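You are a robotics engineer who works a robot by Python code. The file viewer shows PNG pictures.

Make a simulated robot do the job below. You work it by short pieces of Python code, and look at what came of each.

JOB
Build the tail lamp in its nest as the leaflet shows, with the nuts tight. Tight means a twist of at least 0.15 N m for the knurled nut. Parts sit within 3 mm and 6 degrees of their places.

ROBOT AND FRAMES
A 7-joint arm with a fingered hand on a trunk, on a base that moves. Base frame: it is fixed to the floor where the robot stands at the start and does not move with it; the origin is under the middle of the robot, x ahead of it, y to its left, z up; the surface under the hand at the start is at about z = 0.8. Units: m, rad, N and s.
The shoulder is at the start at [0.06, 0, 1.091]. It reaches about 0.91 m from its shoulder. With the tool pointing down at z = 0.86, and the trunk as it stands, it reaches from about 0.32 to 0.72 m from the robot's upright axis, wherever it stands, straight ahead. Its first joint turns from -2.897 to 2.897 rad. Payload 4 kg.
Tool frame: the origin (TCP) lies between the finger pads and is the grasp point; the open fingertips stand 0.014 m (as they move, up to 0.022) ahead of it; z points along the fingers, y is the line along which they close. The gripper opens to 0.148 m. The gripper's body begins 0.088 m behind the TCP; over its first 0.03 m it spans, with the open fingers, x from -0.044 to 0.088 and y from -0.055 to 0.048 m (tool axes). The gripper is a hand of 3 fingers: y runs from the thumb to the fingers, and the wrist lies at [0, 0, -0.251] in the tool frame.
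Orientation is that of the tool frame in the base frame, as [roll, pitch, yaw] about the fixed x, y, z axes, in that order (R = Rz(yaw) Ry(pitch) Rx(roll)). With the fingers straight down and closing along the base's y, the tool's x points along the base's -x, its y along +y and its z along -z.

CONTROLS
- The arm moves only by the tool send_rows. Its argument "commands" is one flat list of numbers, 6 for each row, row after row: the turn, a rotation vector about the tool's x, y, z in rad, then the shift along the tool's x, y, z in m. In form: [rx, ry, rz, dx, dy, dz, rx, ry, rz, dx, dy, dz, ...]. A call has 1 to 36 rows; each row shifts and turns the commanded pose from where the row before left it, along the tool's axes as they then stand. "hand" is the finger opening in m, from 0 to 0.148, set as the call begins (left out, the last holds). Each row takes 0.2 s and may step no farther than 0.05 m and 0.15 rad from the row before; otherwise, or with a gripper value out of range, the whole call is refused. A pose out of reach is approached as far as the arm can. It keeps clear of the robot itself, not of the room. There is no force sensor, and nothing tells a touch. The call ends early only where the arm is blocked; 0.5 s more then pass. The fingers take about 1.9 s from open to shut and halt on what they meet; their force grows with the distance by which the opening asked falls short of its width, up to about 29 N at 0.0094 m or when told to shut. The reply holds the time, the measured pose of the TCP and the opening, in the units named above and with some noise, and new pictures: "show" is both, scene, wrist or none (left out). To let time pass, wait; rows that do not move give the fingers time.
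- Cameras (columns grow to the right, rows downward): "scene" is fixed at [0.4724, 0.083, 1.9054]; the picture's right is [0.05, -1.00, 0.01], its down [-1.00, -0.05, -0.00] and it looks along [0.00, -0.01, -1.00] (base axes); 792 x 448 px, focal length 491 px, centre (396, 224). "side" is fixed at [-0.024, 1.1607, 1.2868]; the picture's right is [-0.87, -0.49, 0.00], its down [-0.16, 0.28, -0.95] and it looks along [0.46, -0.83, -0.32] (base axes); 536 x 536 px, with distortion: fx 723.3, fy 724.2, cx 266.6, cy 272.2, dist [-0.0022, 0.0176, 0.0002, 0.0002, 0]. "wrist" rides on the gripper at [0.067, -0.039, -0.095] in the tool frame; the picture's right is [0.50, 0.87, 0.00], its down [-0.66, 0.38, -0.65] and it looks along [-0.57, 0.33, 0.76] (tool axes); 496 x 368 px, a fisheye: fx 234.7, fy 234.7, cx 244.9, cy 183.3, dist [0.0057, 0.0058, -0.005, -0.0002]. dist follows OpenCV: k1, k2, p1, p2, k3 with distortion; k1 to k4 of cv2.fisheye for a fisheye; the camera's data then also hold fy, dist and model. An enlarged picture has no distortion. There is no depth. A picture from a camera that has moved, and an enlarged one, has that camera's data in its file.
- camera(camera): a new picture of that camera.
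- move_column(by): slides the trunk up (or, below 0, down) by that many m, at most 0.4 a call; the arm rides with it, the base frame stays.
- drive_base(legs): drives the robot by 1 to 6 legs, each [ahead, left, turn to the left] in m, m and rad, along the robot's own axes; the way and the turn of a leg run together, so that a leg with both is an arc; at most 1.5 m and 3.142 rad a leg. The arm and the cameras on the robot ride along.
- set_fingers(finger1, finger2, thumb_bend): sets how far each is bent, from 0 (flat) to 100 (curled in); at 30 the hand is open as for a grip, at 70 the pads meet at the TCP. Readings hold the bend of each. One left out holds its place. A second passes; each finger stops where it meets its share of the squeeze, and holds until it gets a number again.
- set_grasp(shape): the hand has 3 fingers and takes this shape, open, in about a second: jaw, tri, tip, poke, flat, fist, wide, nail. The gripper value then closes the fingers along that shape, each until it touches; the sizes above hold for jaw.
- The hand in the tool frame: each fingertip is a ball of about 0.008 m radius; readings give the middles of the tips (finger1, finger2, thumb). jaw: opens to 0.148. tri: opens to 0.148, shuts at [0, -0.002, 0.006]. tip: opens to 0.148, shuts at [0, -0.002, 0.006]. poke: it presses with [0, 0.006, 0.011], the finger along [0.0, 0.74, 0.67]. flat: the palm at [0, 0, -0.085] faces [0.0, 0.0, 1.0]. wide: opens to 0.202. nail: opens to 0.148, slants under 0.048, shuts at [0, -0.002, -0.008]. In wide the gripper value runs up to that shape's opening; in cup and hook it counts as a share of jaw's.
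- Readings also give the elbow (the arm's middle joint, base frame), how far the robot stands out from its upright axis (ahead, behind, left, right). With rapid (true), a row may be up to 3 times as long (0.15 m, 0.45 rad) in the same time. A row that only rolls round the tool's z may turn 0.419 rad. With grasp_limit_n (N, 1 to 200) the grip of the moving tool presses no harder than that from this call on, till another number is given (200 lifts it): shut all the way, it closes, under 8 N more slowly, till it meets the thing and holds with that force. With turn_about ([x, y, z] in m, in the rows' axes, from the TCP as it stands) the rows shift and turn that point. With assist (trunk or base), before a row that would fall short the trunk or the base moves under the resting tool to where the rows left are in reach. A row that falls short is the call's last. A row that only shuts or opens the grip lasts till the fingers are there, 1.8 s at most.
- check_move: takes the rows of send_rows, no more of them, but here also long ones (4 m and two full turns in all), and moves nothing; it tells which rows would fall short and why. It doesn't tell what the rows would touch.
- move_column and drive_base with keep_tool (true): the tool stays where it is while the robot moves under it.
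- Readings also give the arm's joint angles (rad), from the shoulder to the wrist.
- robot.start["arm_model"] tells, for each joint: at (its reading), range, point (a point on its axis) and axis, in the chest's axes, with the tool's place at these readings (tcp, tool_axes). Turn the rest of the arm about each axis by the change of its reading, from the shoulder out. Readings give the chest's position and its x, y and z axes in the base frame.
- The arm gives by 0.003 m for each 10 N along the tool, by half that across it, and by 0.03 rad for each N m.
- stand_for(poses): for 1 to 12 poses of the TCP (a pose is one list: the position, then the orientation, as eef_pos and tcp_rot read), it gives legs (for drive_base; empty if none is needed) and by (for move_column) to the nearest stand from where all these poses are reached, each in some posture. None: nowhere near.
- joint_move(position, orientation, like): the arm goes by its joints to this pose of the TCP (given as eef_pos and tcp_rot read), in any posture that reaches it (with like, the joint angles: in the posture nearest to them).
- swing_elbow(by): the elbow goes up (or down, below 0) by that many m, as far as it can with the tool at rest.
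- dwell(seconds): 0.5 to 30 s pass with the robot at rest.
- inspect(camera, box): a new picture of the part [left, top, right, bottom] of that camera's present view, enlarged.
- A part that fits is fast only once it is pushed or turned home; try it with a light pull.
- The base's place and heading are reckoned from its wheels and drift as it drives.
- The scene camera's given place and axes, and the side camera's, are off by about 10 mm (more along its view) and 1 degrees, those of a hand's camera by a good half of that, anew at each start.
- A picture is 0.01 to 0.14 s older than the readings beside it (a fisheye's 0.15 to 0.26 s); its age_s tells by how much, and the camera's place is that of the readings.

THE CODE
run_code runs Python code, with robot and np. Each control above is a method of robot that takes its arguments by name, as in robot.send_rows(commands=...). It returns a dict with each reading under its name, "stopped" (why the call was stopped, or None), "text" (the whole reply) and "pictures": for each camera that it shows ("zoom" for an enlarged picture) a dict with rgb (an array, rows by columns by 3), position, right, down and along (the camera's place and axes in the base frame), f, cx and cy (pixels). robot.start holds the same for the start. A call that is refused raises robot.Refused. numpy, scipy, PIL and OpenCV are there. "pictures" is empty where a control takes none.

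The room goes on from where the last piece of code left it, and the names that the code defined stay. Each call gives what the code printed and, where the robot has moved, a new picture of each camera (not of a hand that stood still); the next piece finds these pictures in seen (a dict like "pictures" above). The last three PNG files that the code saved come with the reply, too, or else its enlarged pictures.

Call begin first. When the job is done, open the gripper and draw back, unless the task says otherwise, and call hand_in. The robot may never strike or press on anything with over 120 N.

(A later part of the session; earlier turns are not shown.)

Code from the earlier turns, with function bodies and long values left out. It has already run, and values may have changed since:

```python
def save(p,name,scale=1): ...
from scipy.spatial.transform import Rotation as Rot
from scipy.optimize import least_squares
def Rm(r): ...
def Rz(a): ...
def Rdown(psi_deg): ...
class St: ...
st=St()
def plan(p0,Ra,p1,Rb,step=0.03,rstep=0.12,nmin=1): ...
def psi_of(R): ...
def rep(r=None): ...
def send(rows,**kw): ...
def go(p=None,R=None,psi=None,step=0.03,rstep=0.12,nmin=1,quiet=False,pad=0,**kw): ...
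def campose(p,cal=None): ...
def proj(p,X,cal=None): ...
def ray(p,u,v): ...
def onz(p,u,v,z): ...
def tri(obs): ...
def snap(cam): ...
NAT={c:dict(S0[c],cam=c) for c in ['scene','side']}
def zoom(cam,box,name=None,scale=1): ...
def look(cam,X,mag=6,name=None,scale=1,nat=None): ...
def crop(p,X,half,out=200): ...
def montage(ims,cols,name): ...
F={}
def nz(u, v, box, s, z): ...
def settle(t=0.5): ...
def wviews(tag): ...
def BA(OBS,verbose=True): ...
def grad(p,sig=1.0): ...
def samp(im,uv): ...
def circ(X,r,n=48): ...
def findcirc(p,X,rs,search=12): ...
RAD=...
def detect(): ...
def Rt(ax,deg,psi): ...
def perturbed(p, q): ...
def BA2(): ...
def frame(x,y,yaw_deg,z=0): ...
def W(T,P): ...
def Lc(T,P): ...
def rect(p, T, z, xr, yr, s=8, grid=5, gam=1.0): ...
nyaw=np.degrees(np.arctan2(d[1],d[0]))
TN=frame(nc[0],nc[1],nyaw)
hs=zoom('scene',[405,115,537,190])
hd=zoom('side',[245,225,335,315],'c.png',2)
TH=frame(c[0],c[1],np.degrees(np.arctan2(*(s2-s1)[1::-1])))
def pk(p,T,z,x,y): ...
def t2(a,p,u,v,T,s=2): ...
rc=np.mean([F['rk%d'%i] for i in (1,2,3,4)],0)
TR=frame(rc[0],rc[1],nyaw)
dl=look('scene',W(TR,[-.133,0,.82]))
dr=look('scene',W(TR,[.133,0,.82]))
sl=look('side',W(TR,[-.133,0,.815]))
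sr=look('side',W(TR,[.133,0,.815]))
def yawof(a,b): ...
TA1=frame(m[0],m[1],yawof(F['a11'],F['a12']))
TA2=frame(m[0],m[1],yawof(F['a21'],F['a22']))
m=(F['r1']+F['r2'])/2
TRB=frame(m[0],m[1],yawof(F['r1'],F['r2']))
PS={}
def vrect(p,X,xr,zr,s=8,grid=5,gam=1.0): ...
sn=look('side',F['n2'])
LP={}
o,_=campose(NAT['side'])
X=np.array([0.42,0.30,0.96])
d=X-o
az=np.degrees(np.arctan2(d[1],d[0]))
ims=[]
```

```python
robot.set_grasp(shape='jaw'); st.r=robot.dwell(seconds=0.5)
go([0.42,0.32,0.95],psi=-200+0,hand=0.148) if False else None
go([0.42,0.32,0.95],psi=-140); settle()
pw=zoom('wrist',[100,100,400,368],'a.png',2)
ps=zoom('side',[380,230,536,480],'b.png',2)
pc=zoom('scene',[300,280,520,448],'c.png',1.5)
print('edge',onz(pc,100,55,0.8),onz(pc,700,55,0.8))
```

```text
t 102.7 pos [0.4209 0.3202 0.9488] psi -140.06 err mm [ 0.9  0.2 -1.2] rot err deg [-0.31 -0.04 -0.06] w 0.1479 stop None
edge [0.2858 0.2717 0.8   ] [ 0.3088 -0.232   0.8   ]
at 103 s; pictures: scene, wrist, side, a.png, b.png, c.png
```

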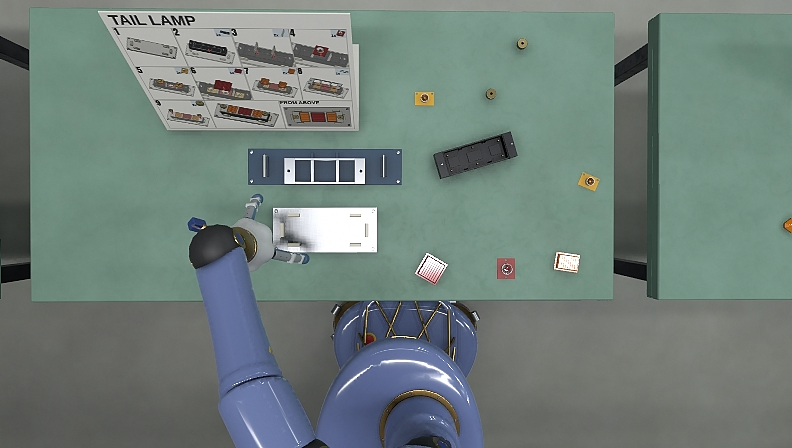

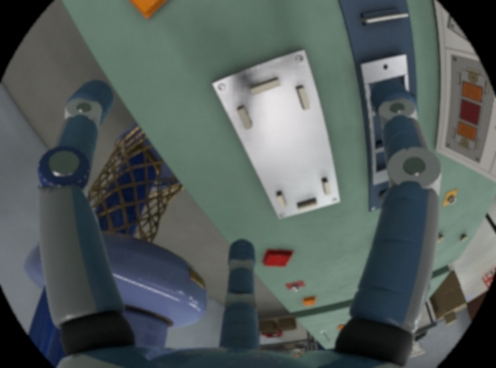

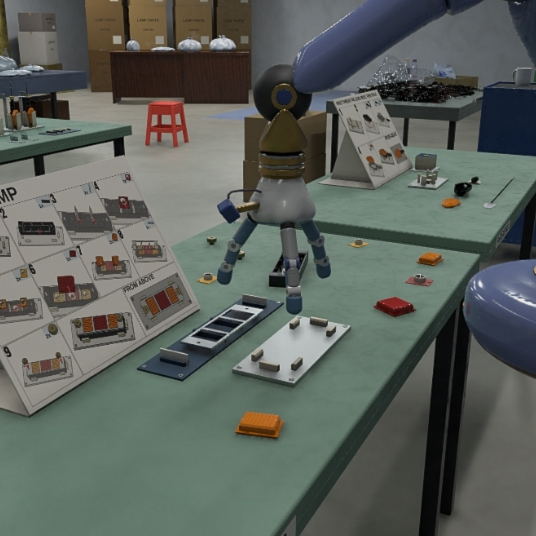

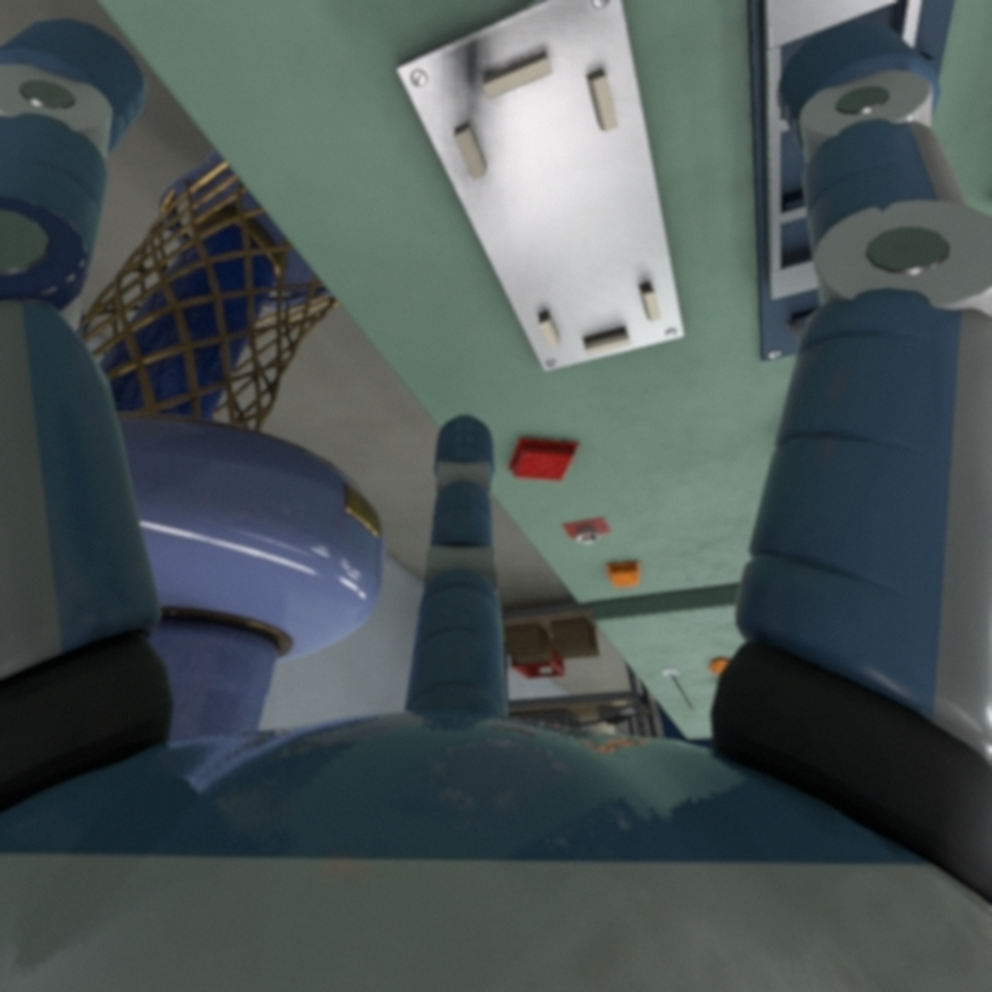

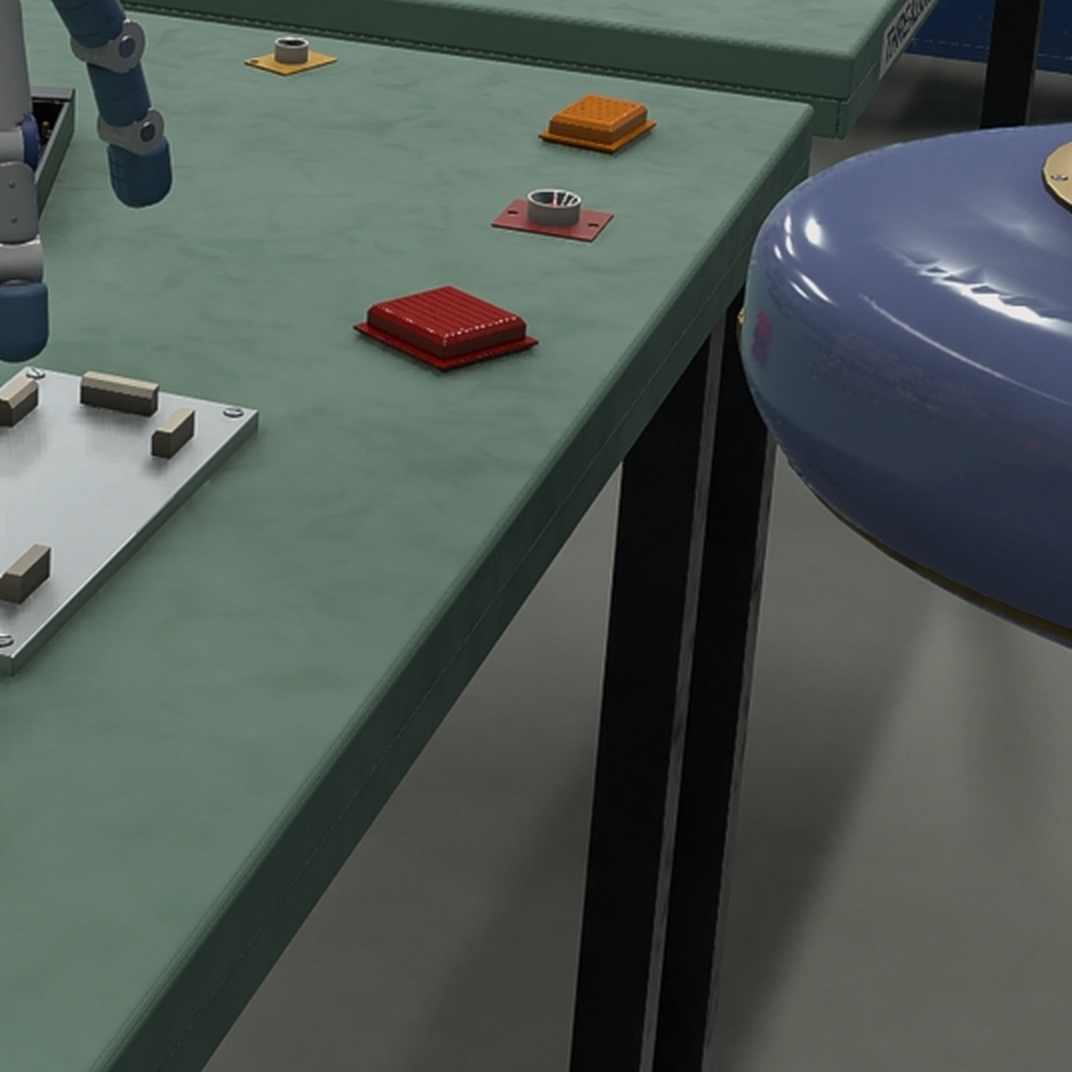

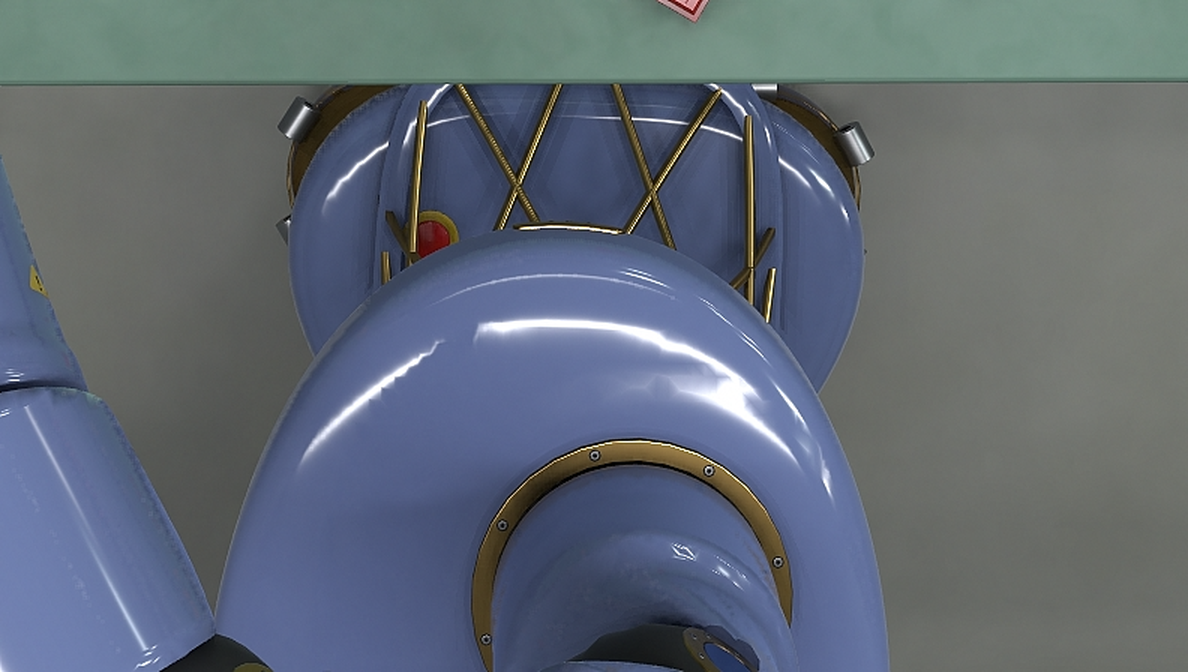

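```python
print('plate',tri([(pc,570/1.5,225/1.5),(ps,740/2,320/2)]))
for uv in [(216,640),(887,640),(300,385),(800,370)]: print('outline',onz(pc,uv[0]/1.5,uv[1]/1.5,0.83))
for uv in [(770,440),(830,510),(950,590),(1070,645),(780,200),(900,145)]:
    o,d=ray(ps,uv[0]/2,uv[1]/2); print(uv,[ (o+d*(y-o[1])/d[1]).round(3) for y in (0.2,0.1,0.03)])
for uv in [(260,430),(250,400),(300,310),(330,465),(200,418),(380,560)]:
    o,d=ray(pw,uv[0]/2,uv[1]/2); print('w',uv,[ (o+d*(y-o[1])/d[1]).round(3) for y in (0.15,0.05,-0.03)])
def check(p,R):
    rows=plan(st.p,st.R,np.array(p,float),R,0.5,1.0)
    return robot.check_move(commands=[float(x) for row in rows for x in row])['text']
for p in ([0.70,0.0145,0.816],[0.72,0.0145,0.816],[0.749,0.0145,0.816],[0.68,0.0,0.90]):
    print(p,check(p,Rdown(-60)))
```

```text
plate [0.2332 0.0376 0.8573]
outline [-0.0104  0.2165  0.83  ]
outline [ 0.0042 -0.1492  0.83  ]
outline [0.1303 0.1777 0.83  ]
outline [ 0.1501 -0.0941  0.83  ]
(770, 440) [array([0.185, 0.2  , 0.88 ]), array([0.207, 0.1  , 0.837]), array([0.222, 0.03 , 0.807])]
(830, 510) [array([0.164, 0.2  , 0.86 ]), array([0.183, 0.1  , 0.815]), array([0.197, 0.03 , 0.784])]
(950, 590) [array([0.124, 0.2  , 0.841]), array([0.14 , 0.1  , 0.795]), array([0.15 , 0.03 , 0.762])]
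(1070, 645) [array([0.086, 0.2  , 0.832]), array([0.098, 0.1  , 0.784]), array([0.106, 0.03 , 0.75 ])]
(780, 200) [array([0.19 , 0.2  , 0.961]), array([0.212, 0.1  , 0.927]), array([0.228, 0.03 , 0.903])]
(900, 145) [array([0.155, 0.2  , 0.986]), array([0.174, 0.1  , 0.954]), array([0.187, 0.03 , 0.932])]
w (260, 430) [array([0.2  , 0.15 , 0.842]), array([0.098, 0.05 , 0.758]), array([ 0.015, -0.03 ,  0.692])]
w (250, 400) [array([0.179, 0.15 , 0.81 ]), array([0.068, 0.05 , 0.714]), array([-0.021, -0.03 ,  0.637])]
w (300, 310) [array([0.195, 0.15 , 0.715]), array([0.091, 0.05 , 0.579]), array([ 0.007, -0.03 ,  0.47 ])]
w (330, 465) [array([0.267, 0.15 , 0.881]), array([0.192, 0.05 , 0.815]), array([ 0.133, -0.03 ,  0.761])]
w (200, 418) [array([0.135, 0.15 , 0.817]), array([0.005, 0.05 , 0.723]), array([-0.098, -0.03 ,  0.648])]
w (380, 560) [array([0.312, 0.15 , 0.943]), array([0.255, 0.05 , 0.901]), array([ 0.21 , -0.03 ,  0.868])]
[0.7, 0.0145, 0.816] every row is in reach
fingertips at the last pose, as now bent (base frame): [[0.699, 0.096, 0.811], [0.771, -0.027, 0.811], [0.629, -0.027, 0.811]]
[0.72, 0.0145, 0.816] every row is in reach
fingertips at the last pose, as now bent (base frame): [[0.719, 0.096, 0.811], [0.791, -0.027, 0.811], [0.649, -0.027, 0.811]]
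[0.749, 0.0145, 0.816] would fall short: row 2 (row 2: the arm is stretched; short by 0.035 m and 0.105 rad; no clear posture reaches the last pose from here; it does with the base 0.1 m ahead and 0.0 to the left; it does with the tool turned by [0.262, -0.454, 0.0] rad about the base axes; with assist the robot looks for a place from which the rows are in reach)
fingertips at the last pose, as now bent (base frame): [[0.748, 0.096, 0.811], [0.82, -0.027, 0.811], [0.678, -0.027, 0.811]]
[0.68, 0.0, 0.9] every row is in reach
fingertips at the last pose, as now bent (base frame): [[0.679, 0.082, 0.895], [0.751, -0.041, 0.895], [0.609, -0.041, 0.895]]
at 103 s; pictures: scene, wrist, side
```

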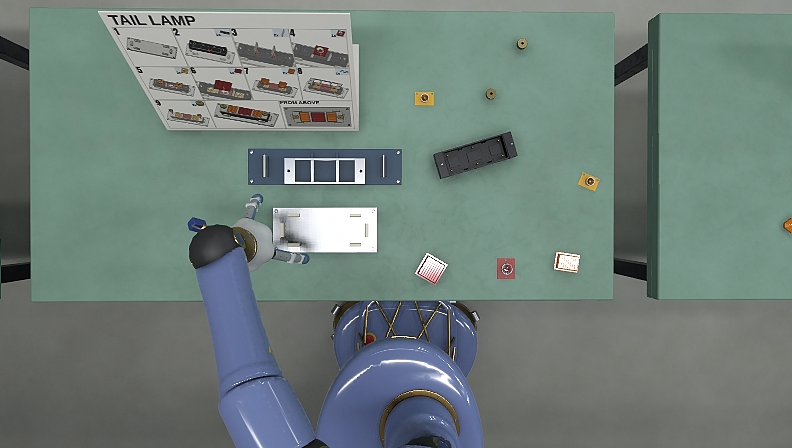

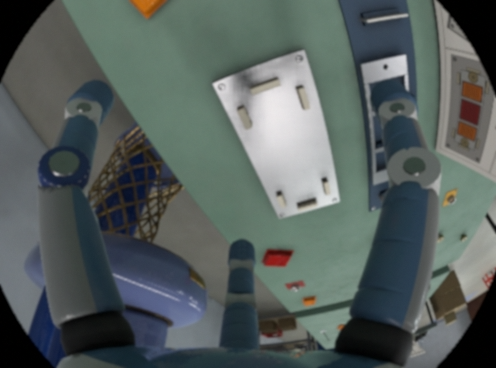

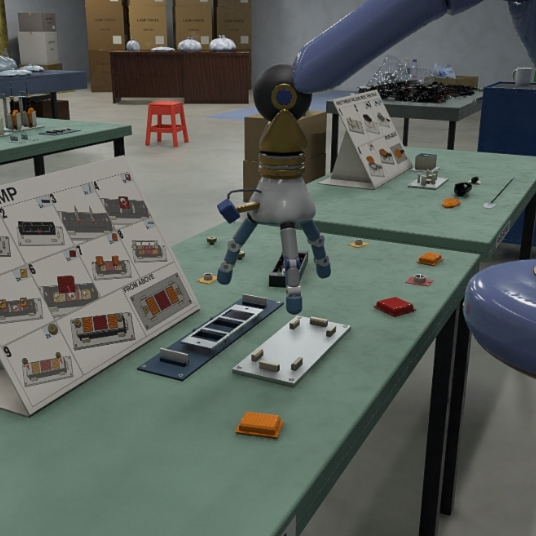

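```python
def meas(): return np.array(st.r['eef_pos']),Rm(st.r)
def fine(p,R=None,psi=None,tol=0.0003,rtol=0.15,n=5,quiet=False,**kw):
    p=np.array(p,float)
    if psi is not None: R=Rdown(psi)
    if R is None: R=st.Rd
    st.pd=p; st.Rd=R
    for i in range(n):
        q,Q=meas(); e=p-q; er=Rot.from_matrix(R@Q.T).as_rotvec()
        if np.linalg.norm(e)<tol and np.degrees(np.linalg.norm(er))<rtol: break
        go(st.p+e*0.9,R=Rot.from_rotvec(er*0.8).as_matrix()@st.R,pad=2,quiet=True,**kw)
    q,Q=meas()
    if not quiet: print('fine',i,'pos',q,'e mm',((q-p)*1000).round(2),'rot',np.degrees(Rot.from_matrix(Q@R.T).as_rotvec()).round(2),'cmd-off',((st.p-p)*1000).round(1))
def move(p,R=None,psi=None,**kw):
    if psi is not None: R=Rdown(psi)
    if R is None: R=st.Rd
    st.pd=np.array(p,float); st.Rd=R
    return go(p,R=R,**kw)
def tips(): return (np.array(st.r['fingertips'])*1000).round(1).tolist()
move([0.48,0.0,0.93],psi=-70,hand=0.03)
move([0.50,-0.05,0.83],pad=2)
fine([0.50,-0.05,0.822])
for z in np.arange(0.818,0.8115,-0.001):
    go(st.p+[0,0,(-0.004 if z>0.8175 else -0.001)],pad=2,quiet=True); q,Q=meas(); print(round(z,4),q,((q-st.p)*1000).round(1),tips(),st.r['gripper_width'])
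p=look('side',meas()[0]); save(vrect(p,[*meas()[0][:2],0.8],(-50,50),(-20,50),10),'a.png')
go(st.p+[0,0,0.02],pad=1)
```

```text
t 105.8 pos [ 0.481  -0.0002  0.9299] psi -69.93 err mm [ 1.  -0.2 -0.1] rot err deg [-0.23 -0.05  0.07] w 0.0281 stop None
t 107.3 pos [ 0.4994 -0.0509  0.8299] psi -70.11 err mm [-0.6 -0.9 -0.1] rot err deg [-0.32  0.04 -0.11] w 0.0295 stop None
fine 4 pos [ 0.498  -0.048   0.8207] e mm [-2.   2.  -1.3] rot [-0.19  0.03 -0.34] cmd-off [-0.8  0.6 -2. ]
0.818 [ 0.4996 -0.0501  0.8182] [ 0.4 -0.7  2.2] [[19.7, 12.8, 5.7], [-19.7, 12.4, 6.1], [0.0, -22.9, 5.9]] 0.0295
0.817 [ 0.5002 -0.0493  0.8166] [1.  0.1 1.6] [[19.7, 12.8, 5.7], [-19.7, 12.4, 6.1], [0.0, -22.9, 5.9]] 0.0295
0.816 [ 0.4983 -0.0495  0.815 ] [-0.9 -0.1  1. ] [[19.7, 12.8, 5.7], [-19.7, 12.4, 6.1], [0.0, -22.9, 5.9]] 0.0295
0.815 [ 0.4987 -0.0501  0.8148] [-0.5 -0.7  1.8] [[19.7, 12.8, 5.7], [-19.7, 12.4, 6.1], [0.0, -22.9, 5.9]] 0.03
0.814 [ 0.499  -0.0501  0.8144] [-0.2 -0.7  2.4] [[20.5, 10.7, 4.7], [-19.5, 10.5, 6.5], [0.0, -22.9, 5.9]] 0.0313
0.813 [ 0.4991 -0.0501  0.8148] [-0.1 -0.7  3.8] [[20.2, 11.0, 6.3], [-19.5, 10.5, 6.5], [0.0, -22.9, 5.9]] 0.0293
0.812 [ 0.4991 -0.0501  0.8144] [-0.1 -0.7  4.4] [[20.5, 12.2, 5.4], [-19.5, 10.5, 6.5], [0.0, -22.9, 5.9]] 0.0315
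t 116.7 pos [ 0.4985 -0.0503  0.8315] psi -70.28 err mm [-0.69 -0.93  1.49] rot err deg [-0.36 -0.26 -0.06] w 0.0303 stop None
at 117 s; pictures: scene, wrist, side, a.png
```

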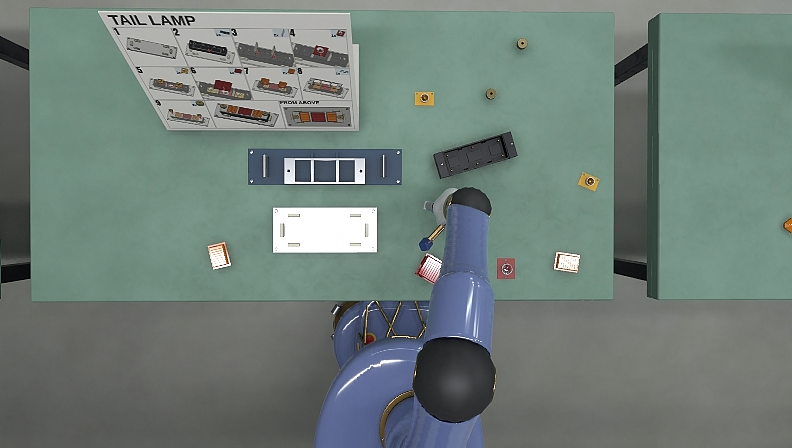

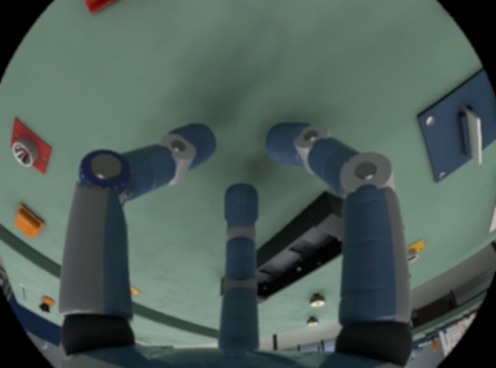

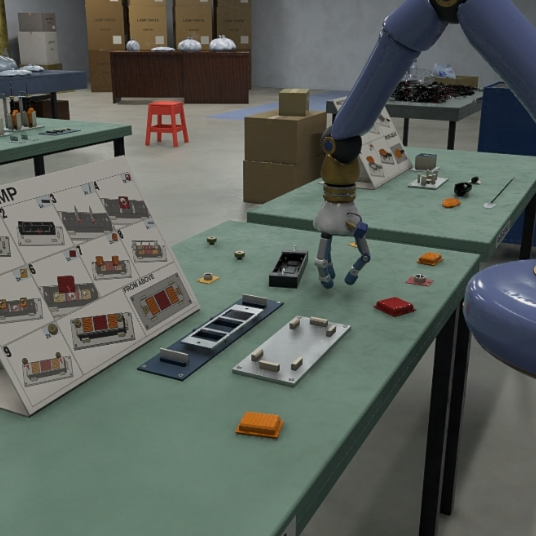

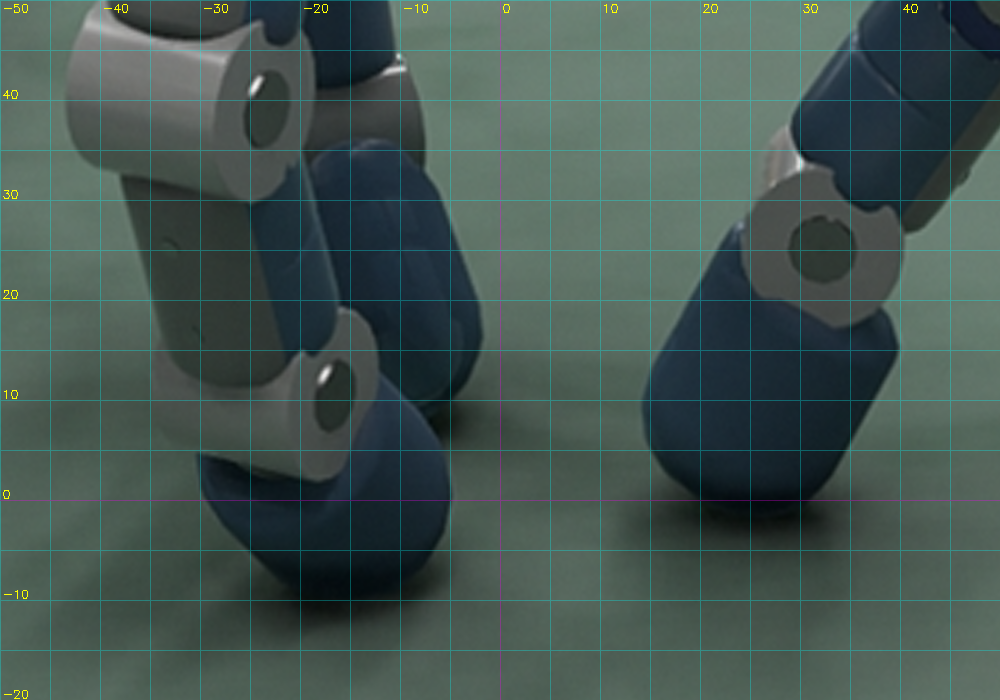

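```python
go([0.50,-0.05,0.86],psi=-70,quiet=True)
def line(tag):
    q,Q=meas(); print(tag,st.r['t'],((q-st.p)*1000).round(1),np.degrees(Rot.from_matrix(Q@st.R.T).as_rotvec()).round(2),st.r['joint angles'])
line('arrive')
for i in range(4): settle(0.5); line('dwell')
for i in range(3): go(quiet=True); line('zero')
for ax in range(3):
    for s in [1,1,1,1,-1,-1,-1,-1]:
        d=np.zeros(3); d[ax]=s*0.0005; go(st.p+d,quiet=True); line(f'ax{ax} {s}'); 
    settle(1); line('dwell')
```

```text
arrive 117.5 [0.2 1.9 0.8] [-0.28 -0.07 -0.28] [-0.04, 0.604, -0.19, 1.904, 0.175, 0.648, -0.6]
dwell 118.0 [0.2 1.6 0.5] [-0.28 -0.07 -0.28] [-0.04, 0.604, -0.19, 1.904, 0.175, 0.648, -0.6]
dwell 118.5 [0.2 1.6 0.4] [-0.17 -0.03 -0.28] [-0.04, 0.606, -0.19, 1.904, 0.175, 0.648, -0.6]
dwell 119.0 [0.2 1.6 0.4] [-0.17 -0.03 -0.28] [-0.04, 0.606, -0.19, 1.904, 0.175, 0.648, -0.6]
dwell 119.5 [0.2 1.6 0.4] [-0.17 -0.03 -0.28] [-0.04, 0.606, -0.19, 1.904, 0.175, 0.648, -0.6]
zero 119.8 [0.2 1.6 0.4] [-0.17 -0.03 -0.28] [-0.04, 0.606, -0.19, 1.904, 0.175, 0.648, -0.6]
zero 120.1 [0.2 1.6 0.4] [-0.17 -0.03 -0.28] [-0.04, 0.606, -0.19, 1.904, 0.175, 0.648, -0.6]
zero 120.4 [0.2 1.6 0.4] [-0.17 -0.03 -0.28] [-0.04, 0.606, -0.19, 1.904, 0.175, 0.648, -0.6]
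ax0 1 120.7 [-0.3  1.6  0.4] [-0.17 -0.03 -0.28] [-0.04, 0.606, -0.19, 1.904, 0.175, 0.648, -0.6]
ax0 1 121.2 [ 0.4 -1.1  1.2] [-0.17 -0.03 -0.28] [-0.038, 0.607, -0.188, 1.899, 0.175, 0.649, -0.602]
ax0 1 121.9 [ 0.2 -0.7  2.3] [-0.28 -0.07 -0.28] [-0.038, 0.609, -0.19, 1.894, 0.175, 0.654, -0.6]
ax0 1 122.6 [ 1.   0.8 -0.3] [-0.28 -0.07 -0.28] [-0.04, 0.611, -0.188, 1.892, 0.175, 0.654, -0.597]
ax0 -1 123.1 [-0.2  0.   1.3] [-0.17 -0.03 -0.28] [-0.04, 0.609, -0.188, 1.897, 0.175, 0.651, -0.599]
ax0 -1 123.4 [0.4 0.  1.3] [-0.17 -0.03 -0.28] [-0.04, 0.609, -0.188, 1.895, 0.175, 0.651, -0.599]
ax0 -1 123.8 [-0.1 -0.9  0.6] [-0.28 -0.07 -0.28] [-0.04, 0.606, -0.188, 1.901, 0.175, 0.651, -0.599]
ax0 -1 124.4 [-0.6  1.6  0.8] [-0.28 -0.07 -0.28] [-0.04, 0.604, -0.188, 1.904, 0.175, 0.648, -0.6]
dwell 125.4 [-0.7  1.6  0.6] [-0.17 -0.03 -0.28] [-0.04, 0.606, -0.188, 1.904, 0.175, 0.648, -0.6]
ax1 1 126.0 [-0.9  0.   1.2] [-0.28 -0.07 -0.28] [-0.04, 0.604, -0.188, 1.904, 0.173, 0.649, -0.599]
ax1 1 126.3 [-0.8 -0.5  1.2] [-0.28 -0.07 -0.28] [-0.04, 0.604, -0.188, 1.904, 0.173, 0.649, -0.599]
ax1 1 126.7 [0.1 1.  1.8] [-0.28 -0.07 -0.28] [-0.042, 0.604, -0.188, 1.904, 0.173, 0.648, -0.597]
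ax1 1 127.1 [-0.6  0.9  0.5] [-0.28 -0.07 -0.28] [-0.045, 0.604, -0.188, 1.906, 0.173, 0.648, -0.593]
ax1 -1 127.6 [-1.3 -0.3  0.9] [-0.17 -0.03 -0.28] [-0.044, 0.602, -0.188, 1.904, 0.173, 0.649, -0.597]
ax1 -1 128.2 [0.2 0.5 1.9] [-0.17 -0.03 -0.28] [-0.04, 0.604, -0.188, 1.902, 0.173, 0.649, -0.599]
ax1 -1 128.5 [0.2 1.1 1.9] [-0.17 -0.03 -0.28] [-0.04, 0.604, -0.188, 1.902, 0.173, 0.649, -0.599]
ax1 -1 128.9 [-0.7 -0.8  1.7] [-0.17 -0.03 -0.28] [-0.038, 0.604, -0.188, 1.902, 0.173, 0.649, -0.6]
dwell 129.9 [-0.7 -0.6  1.7] [-0.17 -0.03 -0.28] [-0.038, 0.604, -0.188, 1.902, 0.173, 0.649, -0.6]
ax2 1 130.2 [-0.7 -0.6  1.2] [-0.17 -0.03 -0.28] [-0.038, 0.604, -0.188, 1.902, 0.173, 0.649, -0.6]
ax2 1 130.6 [-0.6 -0.1  1.6] [-0.28 -0.07 -0.28] [-0.038, 0.604, -0.188, 1.902, 0.173, 0.651, -0.6]
ax2 1 130.9 [-0.5 -0.1  1.1] [-0.28 -0.07 -0.28] [-0.038, 0.604, -0.188, 1.902, 0.173, 0.651, -0.6]
ax2 1 131.3 [0.4 0.2 1.8] [-0.28 -0.07 -0.28] [-0.038, 0.602, -0.19, 1.902, 0.173, 0.653, -0.599]
ax2 -1 131.6 [0.5 0.2 2.3] [-0.28 -0.07 -0.28] [-0.038, 0.602, -0.19, 1.901, 0.173, 0.653, -0.599]
ax2 -1 132.1 [-0.5  0.7 -0.3] [-0.17 -0.03 -0.28] [-0.038, 0.604, -0.188, 1.901, 0.173, 0.651, -0.599]
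ax2 -1 132.4 [-0.5  0.6  0.2] [-0.28 -0.07 -0.28] [-0.038, 0.604, -0.188, 1.901, 0.173, 0.651, -0.599]
ax2 -1 132.8 [-0.1 -0.4  1.9] [-0.17 -0.03 -0.28] [-0.037, 0.606, -0.188, 1.901, 0.173, 0.651, -0.602]
dwell 133.8 [-0.1 -0.3  1.9] [-0.28 -0.07 -0.28] [-0.037, 0.606, -0.188, 1.901, 0.173, 0.651, -0.602]
at 134 s; pictures: scene, wrist, side
```

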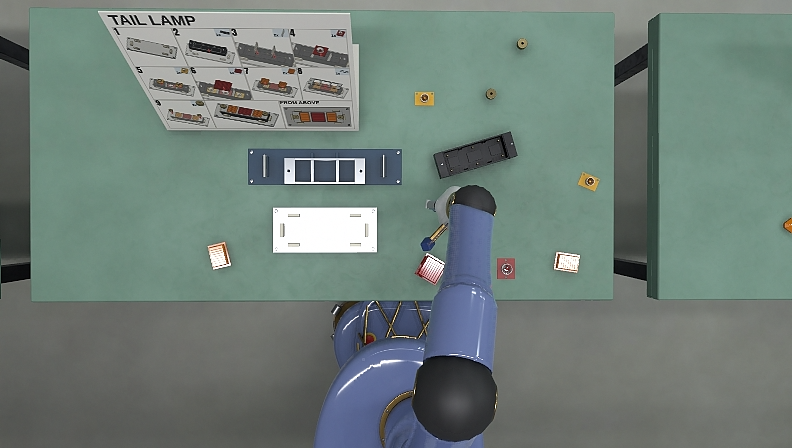

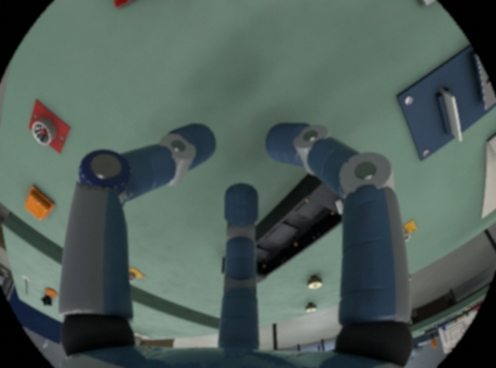

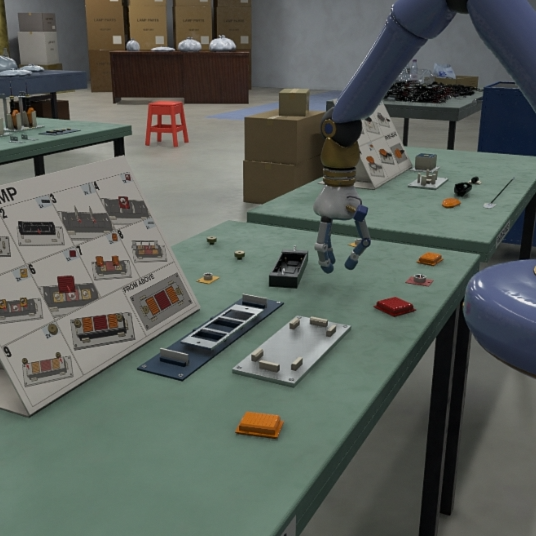

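```python
FIX=['ne1','ne2','ne3','ne4','rk1','rk2','rk3','rk4']
def nudge(p,q):  # picture whose camera rides with a corrected hand pose
    return perturbed(p,q)
def locate(marks=None,show=None,quiet=True):
    nat=snap('wrist'); o,R=campose(nat); ob=[]; ims=[]
    for n in marks or FIX:
        u,v=proj(nat,F[n]); Y=(F[n]-o)@R; ang=np.degrees(np.arccos(Y[2]/np.linalg.norm(Y)))
        if 25<u<471 and 12<v<330 and ang<56 and np.linalg.norm(Y)<0.42:
            p=look('wrist',F[n],5,nat=nat); uv,s,r=findcirc(p,F[n],[0.0038] if n[:2] in('ne','rk') else RAD[n[:2]][-1:],search=16)
            if s>3.8: ob.append((p,n,uv))
    def res(q,ob):
        out=[q/np.array([.002]*3+[.001]*3)]
        for p,n,uv in ob:
            e=(proj(perturbed(p,q),F[n])-uv)/p['f']*np.linalg.norm(F[n]-p['position'])*1000/0.12
            out.append(e/(1+e@e/4)**0.35)
        return np.concatenate(out)
    q=least_squares(res,np.zeros(6),args=(ob,),x_scale=0.001).x
    e=[np.linalg.norm((proj(perturbed(p,q),F[n])-uv)/p['f']*np.linalg.norm(F[n]-p['position'])*1000) for p,n,uv in ob]
    c,Q=meas(); st.q=q
    if not quiet: print({o[1]:round(x,2) for o,x in zip(ob,e)})
    return c+q[3:],Rot.from_rotvec(q[:3]).as_matrix()@Q
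move([0.50,-0.05,0.92],quiet=True)
move([0.45,0.22,0.92],psi=-87,quiet=True); move([0.45,0.22,0.87],quiet=True)
def line(tag,quiet=True):
    settle(0.5)
    q,Q=meas(); t,T=locate(quiet=quiet); print(tag,'read-cmd',((q-st.p)*1000).round(1),'true-cmd',((t-st.p)*1000).round(2),np.degrees(Rot.from_matrix(T@st.R.T).as_rotvec()).round(2))
line('arrive',False); line('dwell',False)
for ax in range(3):
    for s in [1,1,1,1,-1,-1,-1,-1]:
        d=np.zeros(3); d[ax]=s*0.0005; go(st.p+d,quiet=True); line(f'ax{ax} {s:2d}'); 
```

```text
{'ne1': np.float64(0.04), 'ne2': np.float64(0.14), 'rk2': np.float64(0.08)}
arrive read-cmd [ 1.5  1.  -0.3] true-cmd [ 0.17  1.2  -0.39] [-0.33 -0.07 -0.12]
{'ne1': np.float64(0.04), 'ne2': np.float64(0.15), 'rk2': np.float64(0.08)}
dwell read-cmd [ 1.5  1.  -0.2] true-cmd [ 0.18  1.23 -0.15] [-0.33 -0.08 -0.13]
ax0  1 read-cmd [ 1.   1.  -0.2] true-cmd [-0.33  1.18 -0.05] [-0.32 -0.06 -0.12]
ax0  1 read-cmd [ 0.7 -0.2 -1.1] true-cmd [ 0.5  -0.17 -0.97] [-0.31 -0.07 -0.11]
ax0  1 read-cmd [ 0.2 -0.2 -1.1] true-cmd [ 0.02 -0.34 -0.86] [-0.29 -0.04 -0.08]
ax0  1 read-cmd [-0.2 -0.1 -1.4] true-cmd [-0.33 -0.21 -1.07] [-0.28 -0.02 -0.09]
ax0 -1 read-cmd [ 0.3 -0.1 -1.4] true-cmd [ 0.17 -0.21 -1.07] [-0.28 -0.02 -0.09]
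ax0 -1 read-cmd [-1.  -0.7 -0.8] true-cmd [-2.63 -1.34 -0.79] [-0.29 -0.08 -0.2 ]
ax0 -1 read-cmd [ 0.  -1.4  0. ] true-cmd [ 0.45 -0.92  0.1 ] [-0.28 -0.09 -0.18]
ax0 -1 read-cmd [-0.2  0.7  0.4] true-cmd [-0.53  0.98  0.71] [-0.25 -0.09 -0.2 ]
ax1  1 read-cmd [-0.7 -0.9 -1.5] true-cmd [-1.   -0.46 -1.19] [-0.27 -0.1  -0.15]
ax1  1 read-cmd [-0.7 -1.4 -1.5] true-cmd [-0.88 -0.96 -1.18] [-0.26 -0.1  -0.17]
ax1  1 read-cmd [-1.7 -0.6  0.9] true-cmd [-1.97 -1.9   1.18] [-0.32 -0.06 -0.17]
ax1  1 read-cmd [-1.7 -1.2  0.9] true-cmd [-2.01 -2.53  1.12] [-0.33 -0.06 -0.16]
ax1 -1 read-cmd [-1.7 -0.5  0.6] true-cmd [-1.94 -1.72  0.71] [-0.34 -0.09 -0.19]
ax1 -1 read-cmd [ 0.6 -0.5  0.5] true-cmd [0.35 0.24 0.43] [-0.25 -0.05 -0.17]
ax1 -1 read-cmd [0.6 0.  0.5] true-cmd [0.29 0.72 0.4 ] [-0.24 -0.08 -0.17]
ax1 -1 read-cmd [-0.7 -0.3 -1.6] true-cmd [-0.54  0.28 -2.43] [-0.21 -0.05 -0.17]
ax2  1 read-cmd [-0.7 -0.3 -2.2] true-cmd [-0.54  0.28 -3.03] [-0.21 -0.05 -0.17]
ax2  1 read-cmd [ 0.5 -0.1 -0.4] true-cmd [0.44 0.32 1.06] [-0.28 -0.14 -0.2 ]
ax2  1 read-cmd [ 0.4  0.3 -0.7] true-cmd [-0.5   0.21  0.33] [-0.33 -0.14 -0.14]
ax2  1 read-cmd [ 0.4  0.3 -1.3] true-cmd [-0.62  0.2  -0.28] [-0.34 -0.14 -0.12]
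ax2 -1 read-cmd [ 0.4  0.3 -0.7] true-cmd [-0.5   0.21  0.33] [-0.33 -0.14 -0.14]
ax2 -1 read-cmd [ 0.4  0.4 -0.5] true-cmd [-0.48  0.22  0.47] [-0.33 -0.14 -0.13]
ax2 -1 read-cmd [-0.8  0.5  1.5] true-cmd [-0.52 -0.05  1.78] [-0.3  -0.12 -0.14]
ax2 -1 read-cmd [-0.8  0.5  2. ] true-cmd [-0.51 -0.07  2.11] [-0.3  -0.12 -0.13]
at 160 s; pictures: scene, wrist, side, 590_zoom.png, 591_zoom.png, 592_zoom.png
```

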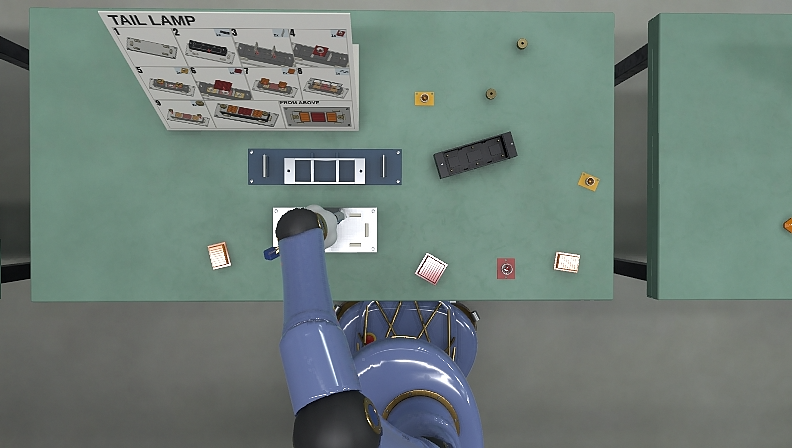

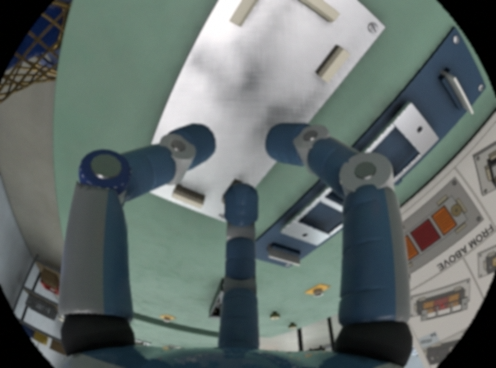

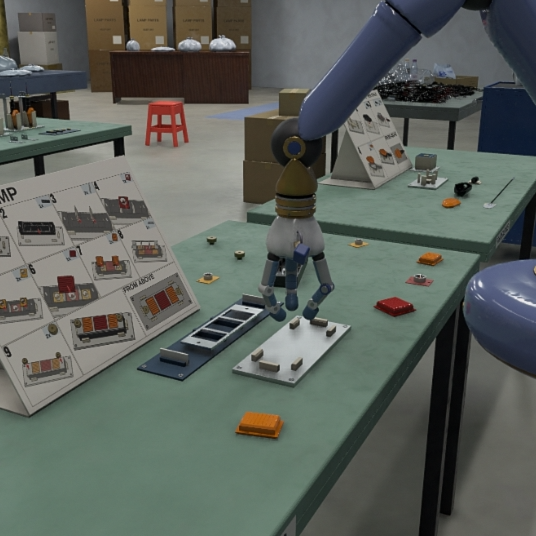

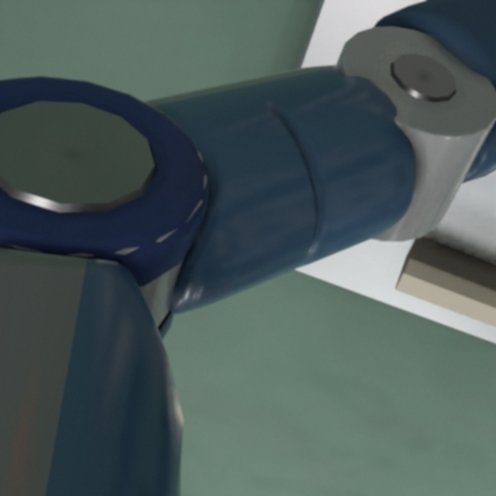

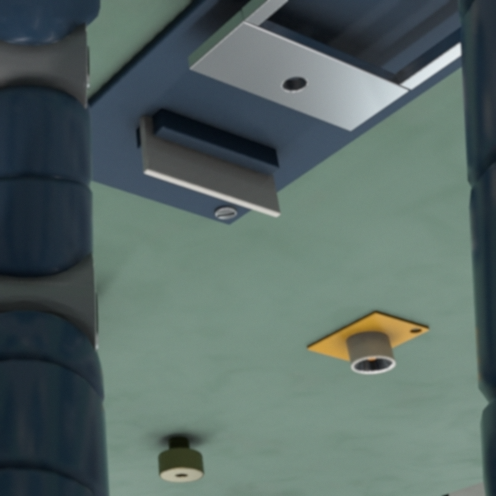

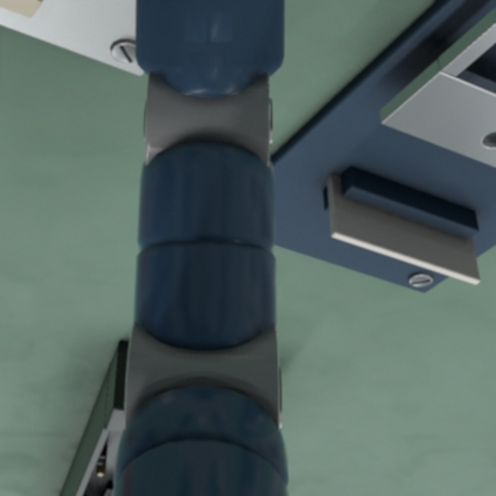

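```python
def col(by):
    r=robot.move_column(by=float(by)); st.r=r; st.p=st.p+[0,0,by]
    if r['stopped']: print('STOPPED',r['text'])
    return r
line('start')
for by in [0.01,-0.005,-0.002,-0.001,-0.001,-0.01,0.009]:
    try:
        r=col(by); line(f'col {by}'); print('    ',r['t'],st.r['joint angles'],st.r['chest position'],st.r['trunk travel left (down, up)'])
    except robot.Refused as ex: print(by,ex)
go(quiet=True); line('zero row')
go(quiet=True,hand=0.04); line('open')
go(quiet=True,hand=0.03); line('close')
save(snap('wrist'),'a.png')
```

```text
start read-cmd [-0.8  0.5  2. ] true-cmd [-0.51 -0.07  2.11] [-0.3  -0.12 -0.13]
col 0.01 read-cmd [1.  0.4 1.2] true-cmd [ 1.34 -0.48  0.83] [-0.13 -0.13 -0.29]
     161.0 [-0.681, 0.593, -0.208, 1.876, 0.175, 0.689, 0.321] [-0.0003, 0.0003, 1.0994] [-0.536, 0.054]
col -0.005 read-cmd [ 0.1 -0.7  0.7] true-cmd [ 0.63 -0.44  1.13] [-0.16 -0.18 -0.18]
     162.3 [-0.681, 0.599, -0.209, 1.878, 0.18, 0.684, 0.318] [-0.0002, 0.0, 1.0965] [-0.531, 0.059]
col -0.002 read-cmd [ 0.6  0.2 -0.6] true-cmd [ 1.56  0.74 -0.76] [-0.1  -0.14 -0.23]
     163.5 [-0.681, 0.602, -0.208, 1.878, 0.18, 0.679, 0.318] [-0.0002, 0.0, 1.0965] [-0.529, 0.061]
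col -0.001 read-cmd [ 0.3 -0.3 -0.1] true-cmd [-0.58  0.98 -0.02] [-0.14 -0.14 -0.18]
     164.8 [-0.679, 0.599, -0.206, 1.876, 0.176, 0.684, 0.321] [0.0011, 0.0005, 1.093] [-0.528, 0.062]
col -0.001 read-cmd [0.1 0.9 0.3] true-cmd [-0.16  1.    0.48] [-0.15 -0.15 -0.23]
     165.9 [-0.679, 0.6, -0.204, 1.876, 0.176, 0.681, 0.321] [0.0011, 0.0004, 1.093] [-0.527, 0.063]
col -0.01 read-cmd [ 0.9 -1.4  1. ] true-cmd [-0.29 -0.61  1.69] [-0.15 -0.08 -0.12]
     167.2 [-0.682, 0.602, -0.211, 1.878, 0.183, 0.681, 0.314] [0.0004, -0.0005, 1.0843] [-0.517, 0.073]
col 0.009 read-cmd [ 0.6 -0.5  1.4] true-cmd [1.15 0.65 2.  ] [-0.13 -0.11 -0.22]
     168.3 [-0.681, 0.592, -0.209, 1.876, 0.176, 0.691, 0.319] [0.001, -0.0001, 1.0891] [-0.526, 0.064]
zero row read-cmd [ 0.6 -0.5  1.4] true-cmd [1.16 0.66 1.87] [-0.12 -0.16 -0.21]
open read-cmd [ 0.6 -0.5  1.4] true-cmd [1.23 0.64 2.01] [-0.14 -0.1  -0.19]
close read-cmd [ 0.6 -0.6  1.4] true-cmd [1.16 0.56 1.87] [-0.12 -0.16 -0.21]
at 172 s; pictures: scene, wrist, side, a.png
```

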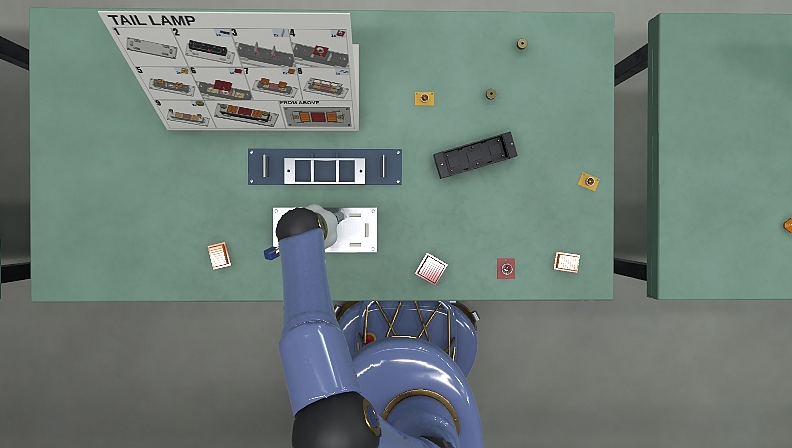

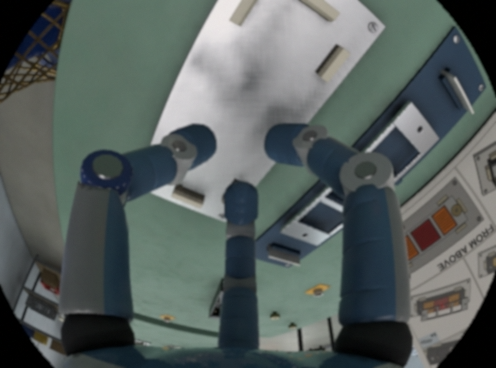

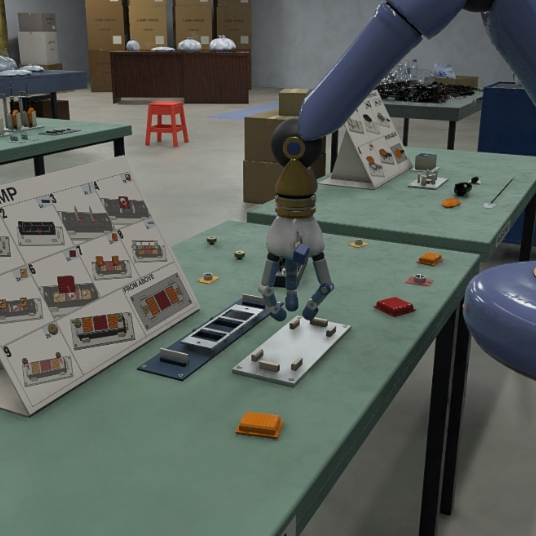

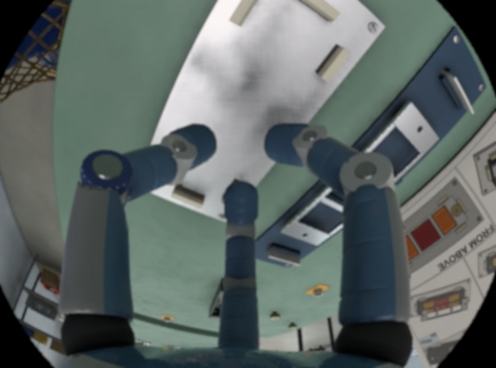

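```python
TH=TH@frame(0.0002,-0.0002,0); hyaw=np.degrees(np.arctan2(TH[1,0],TH[0,0])); print(TH[:3,3],hyaw)
G=W(TH,[0,0.0123,0.8215])
move([0.45,0.22,0.92],quiet=True)
move(G+[0,0,0.08],psi=hyaw,hand=0.104,pad=1)
move(G+[0,0,0.035],pad=2); print(tips())
move(G,step=0.008,pad=2); print(tips())
p=look('side',W(TH,[0,0,.82]),4,'a.png',2)
```

```text
[ 0.627 -0.103  0.   ] -70.73697157579302
t 176.5 pos [ 0.6382 -0.0983  0.9033] psi -70.85 err mm [-0.4141  0.6141  1.8   ] rot err deg [-0.21  0.08 -0.11] w 0.1026 stop None
t 177.4 pos [ 0.6378 -0.0993  0.8581] psi -70.85 err mm [-0.8141 -0.3859  1.6   ] rot err deg [-0.25  0.01 -0.11] w 0.1026 stop None
[[52.3, 30.5, 6.2], [-52.3, 29.4, 6.3], [0.4, -59.6, 5.9]]
t 178.9 pos [ 0.6394 -0.0996  0.8241] psi -70.85 err mm [ 0.7859 -0.6859  2.6   ] rot err deg [-0.25  0.01 -0.11] w 0.1026 stop None
[[52.3, 30.5, 6.2], [-52.3, 29.4, 6.3], [0.4, -59.6, 5.9]]
at 179 s; pictures: scene, wrist, side, a.png
```

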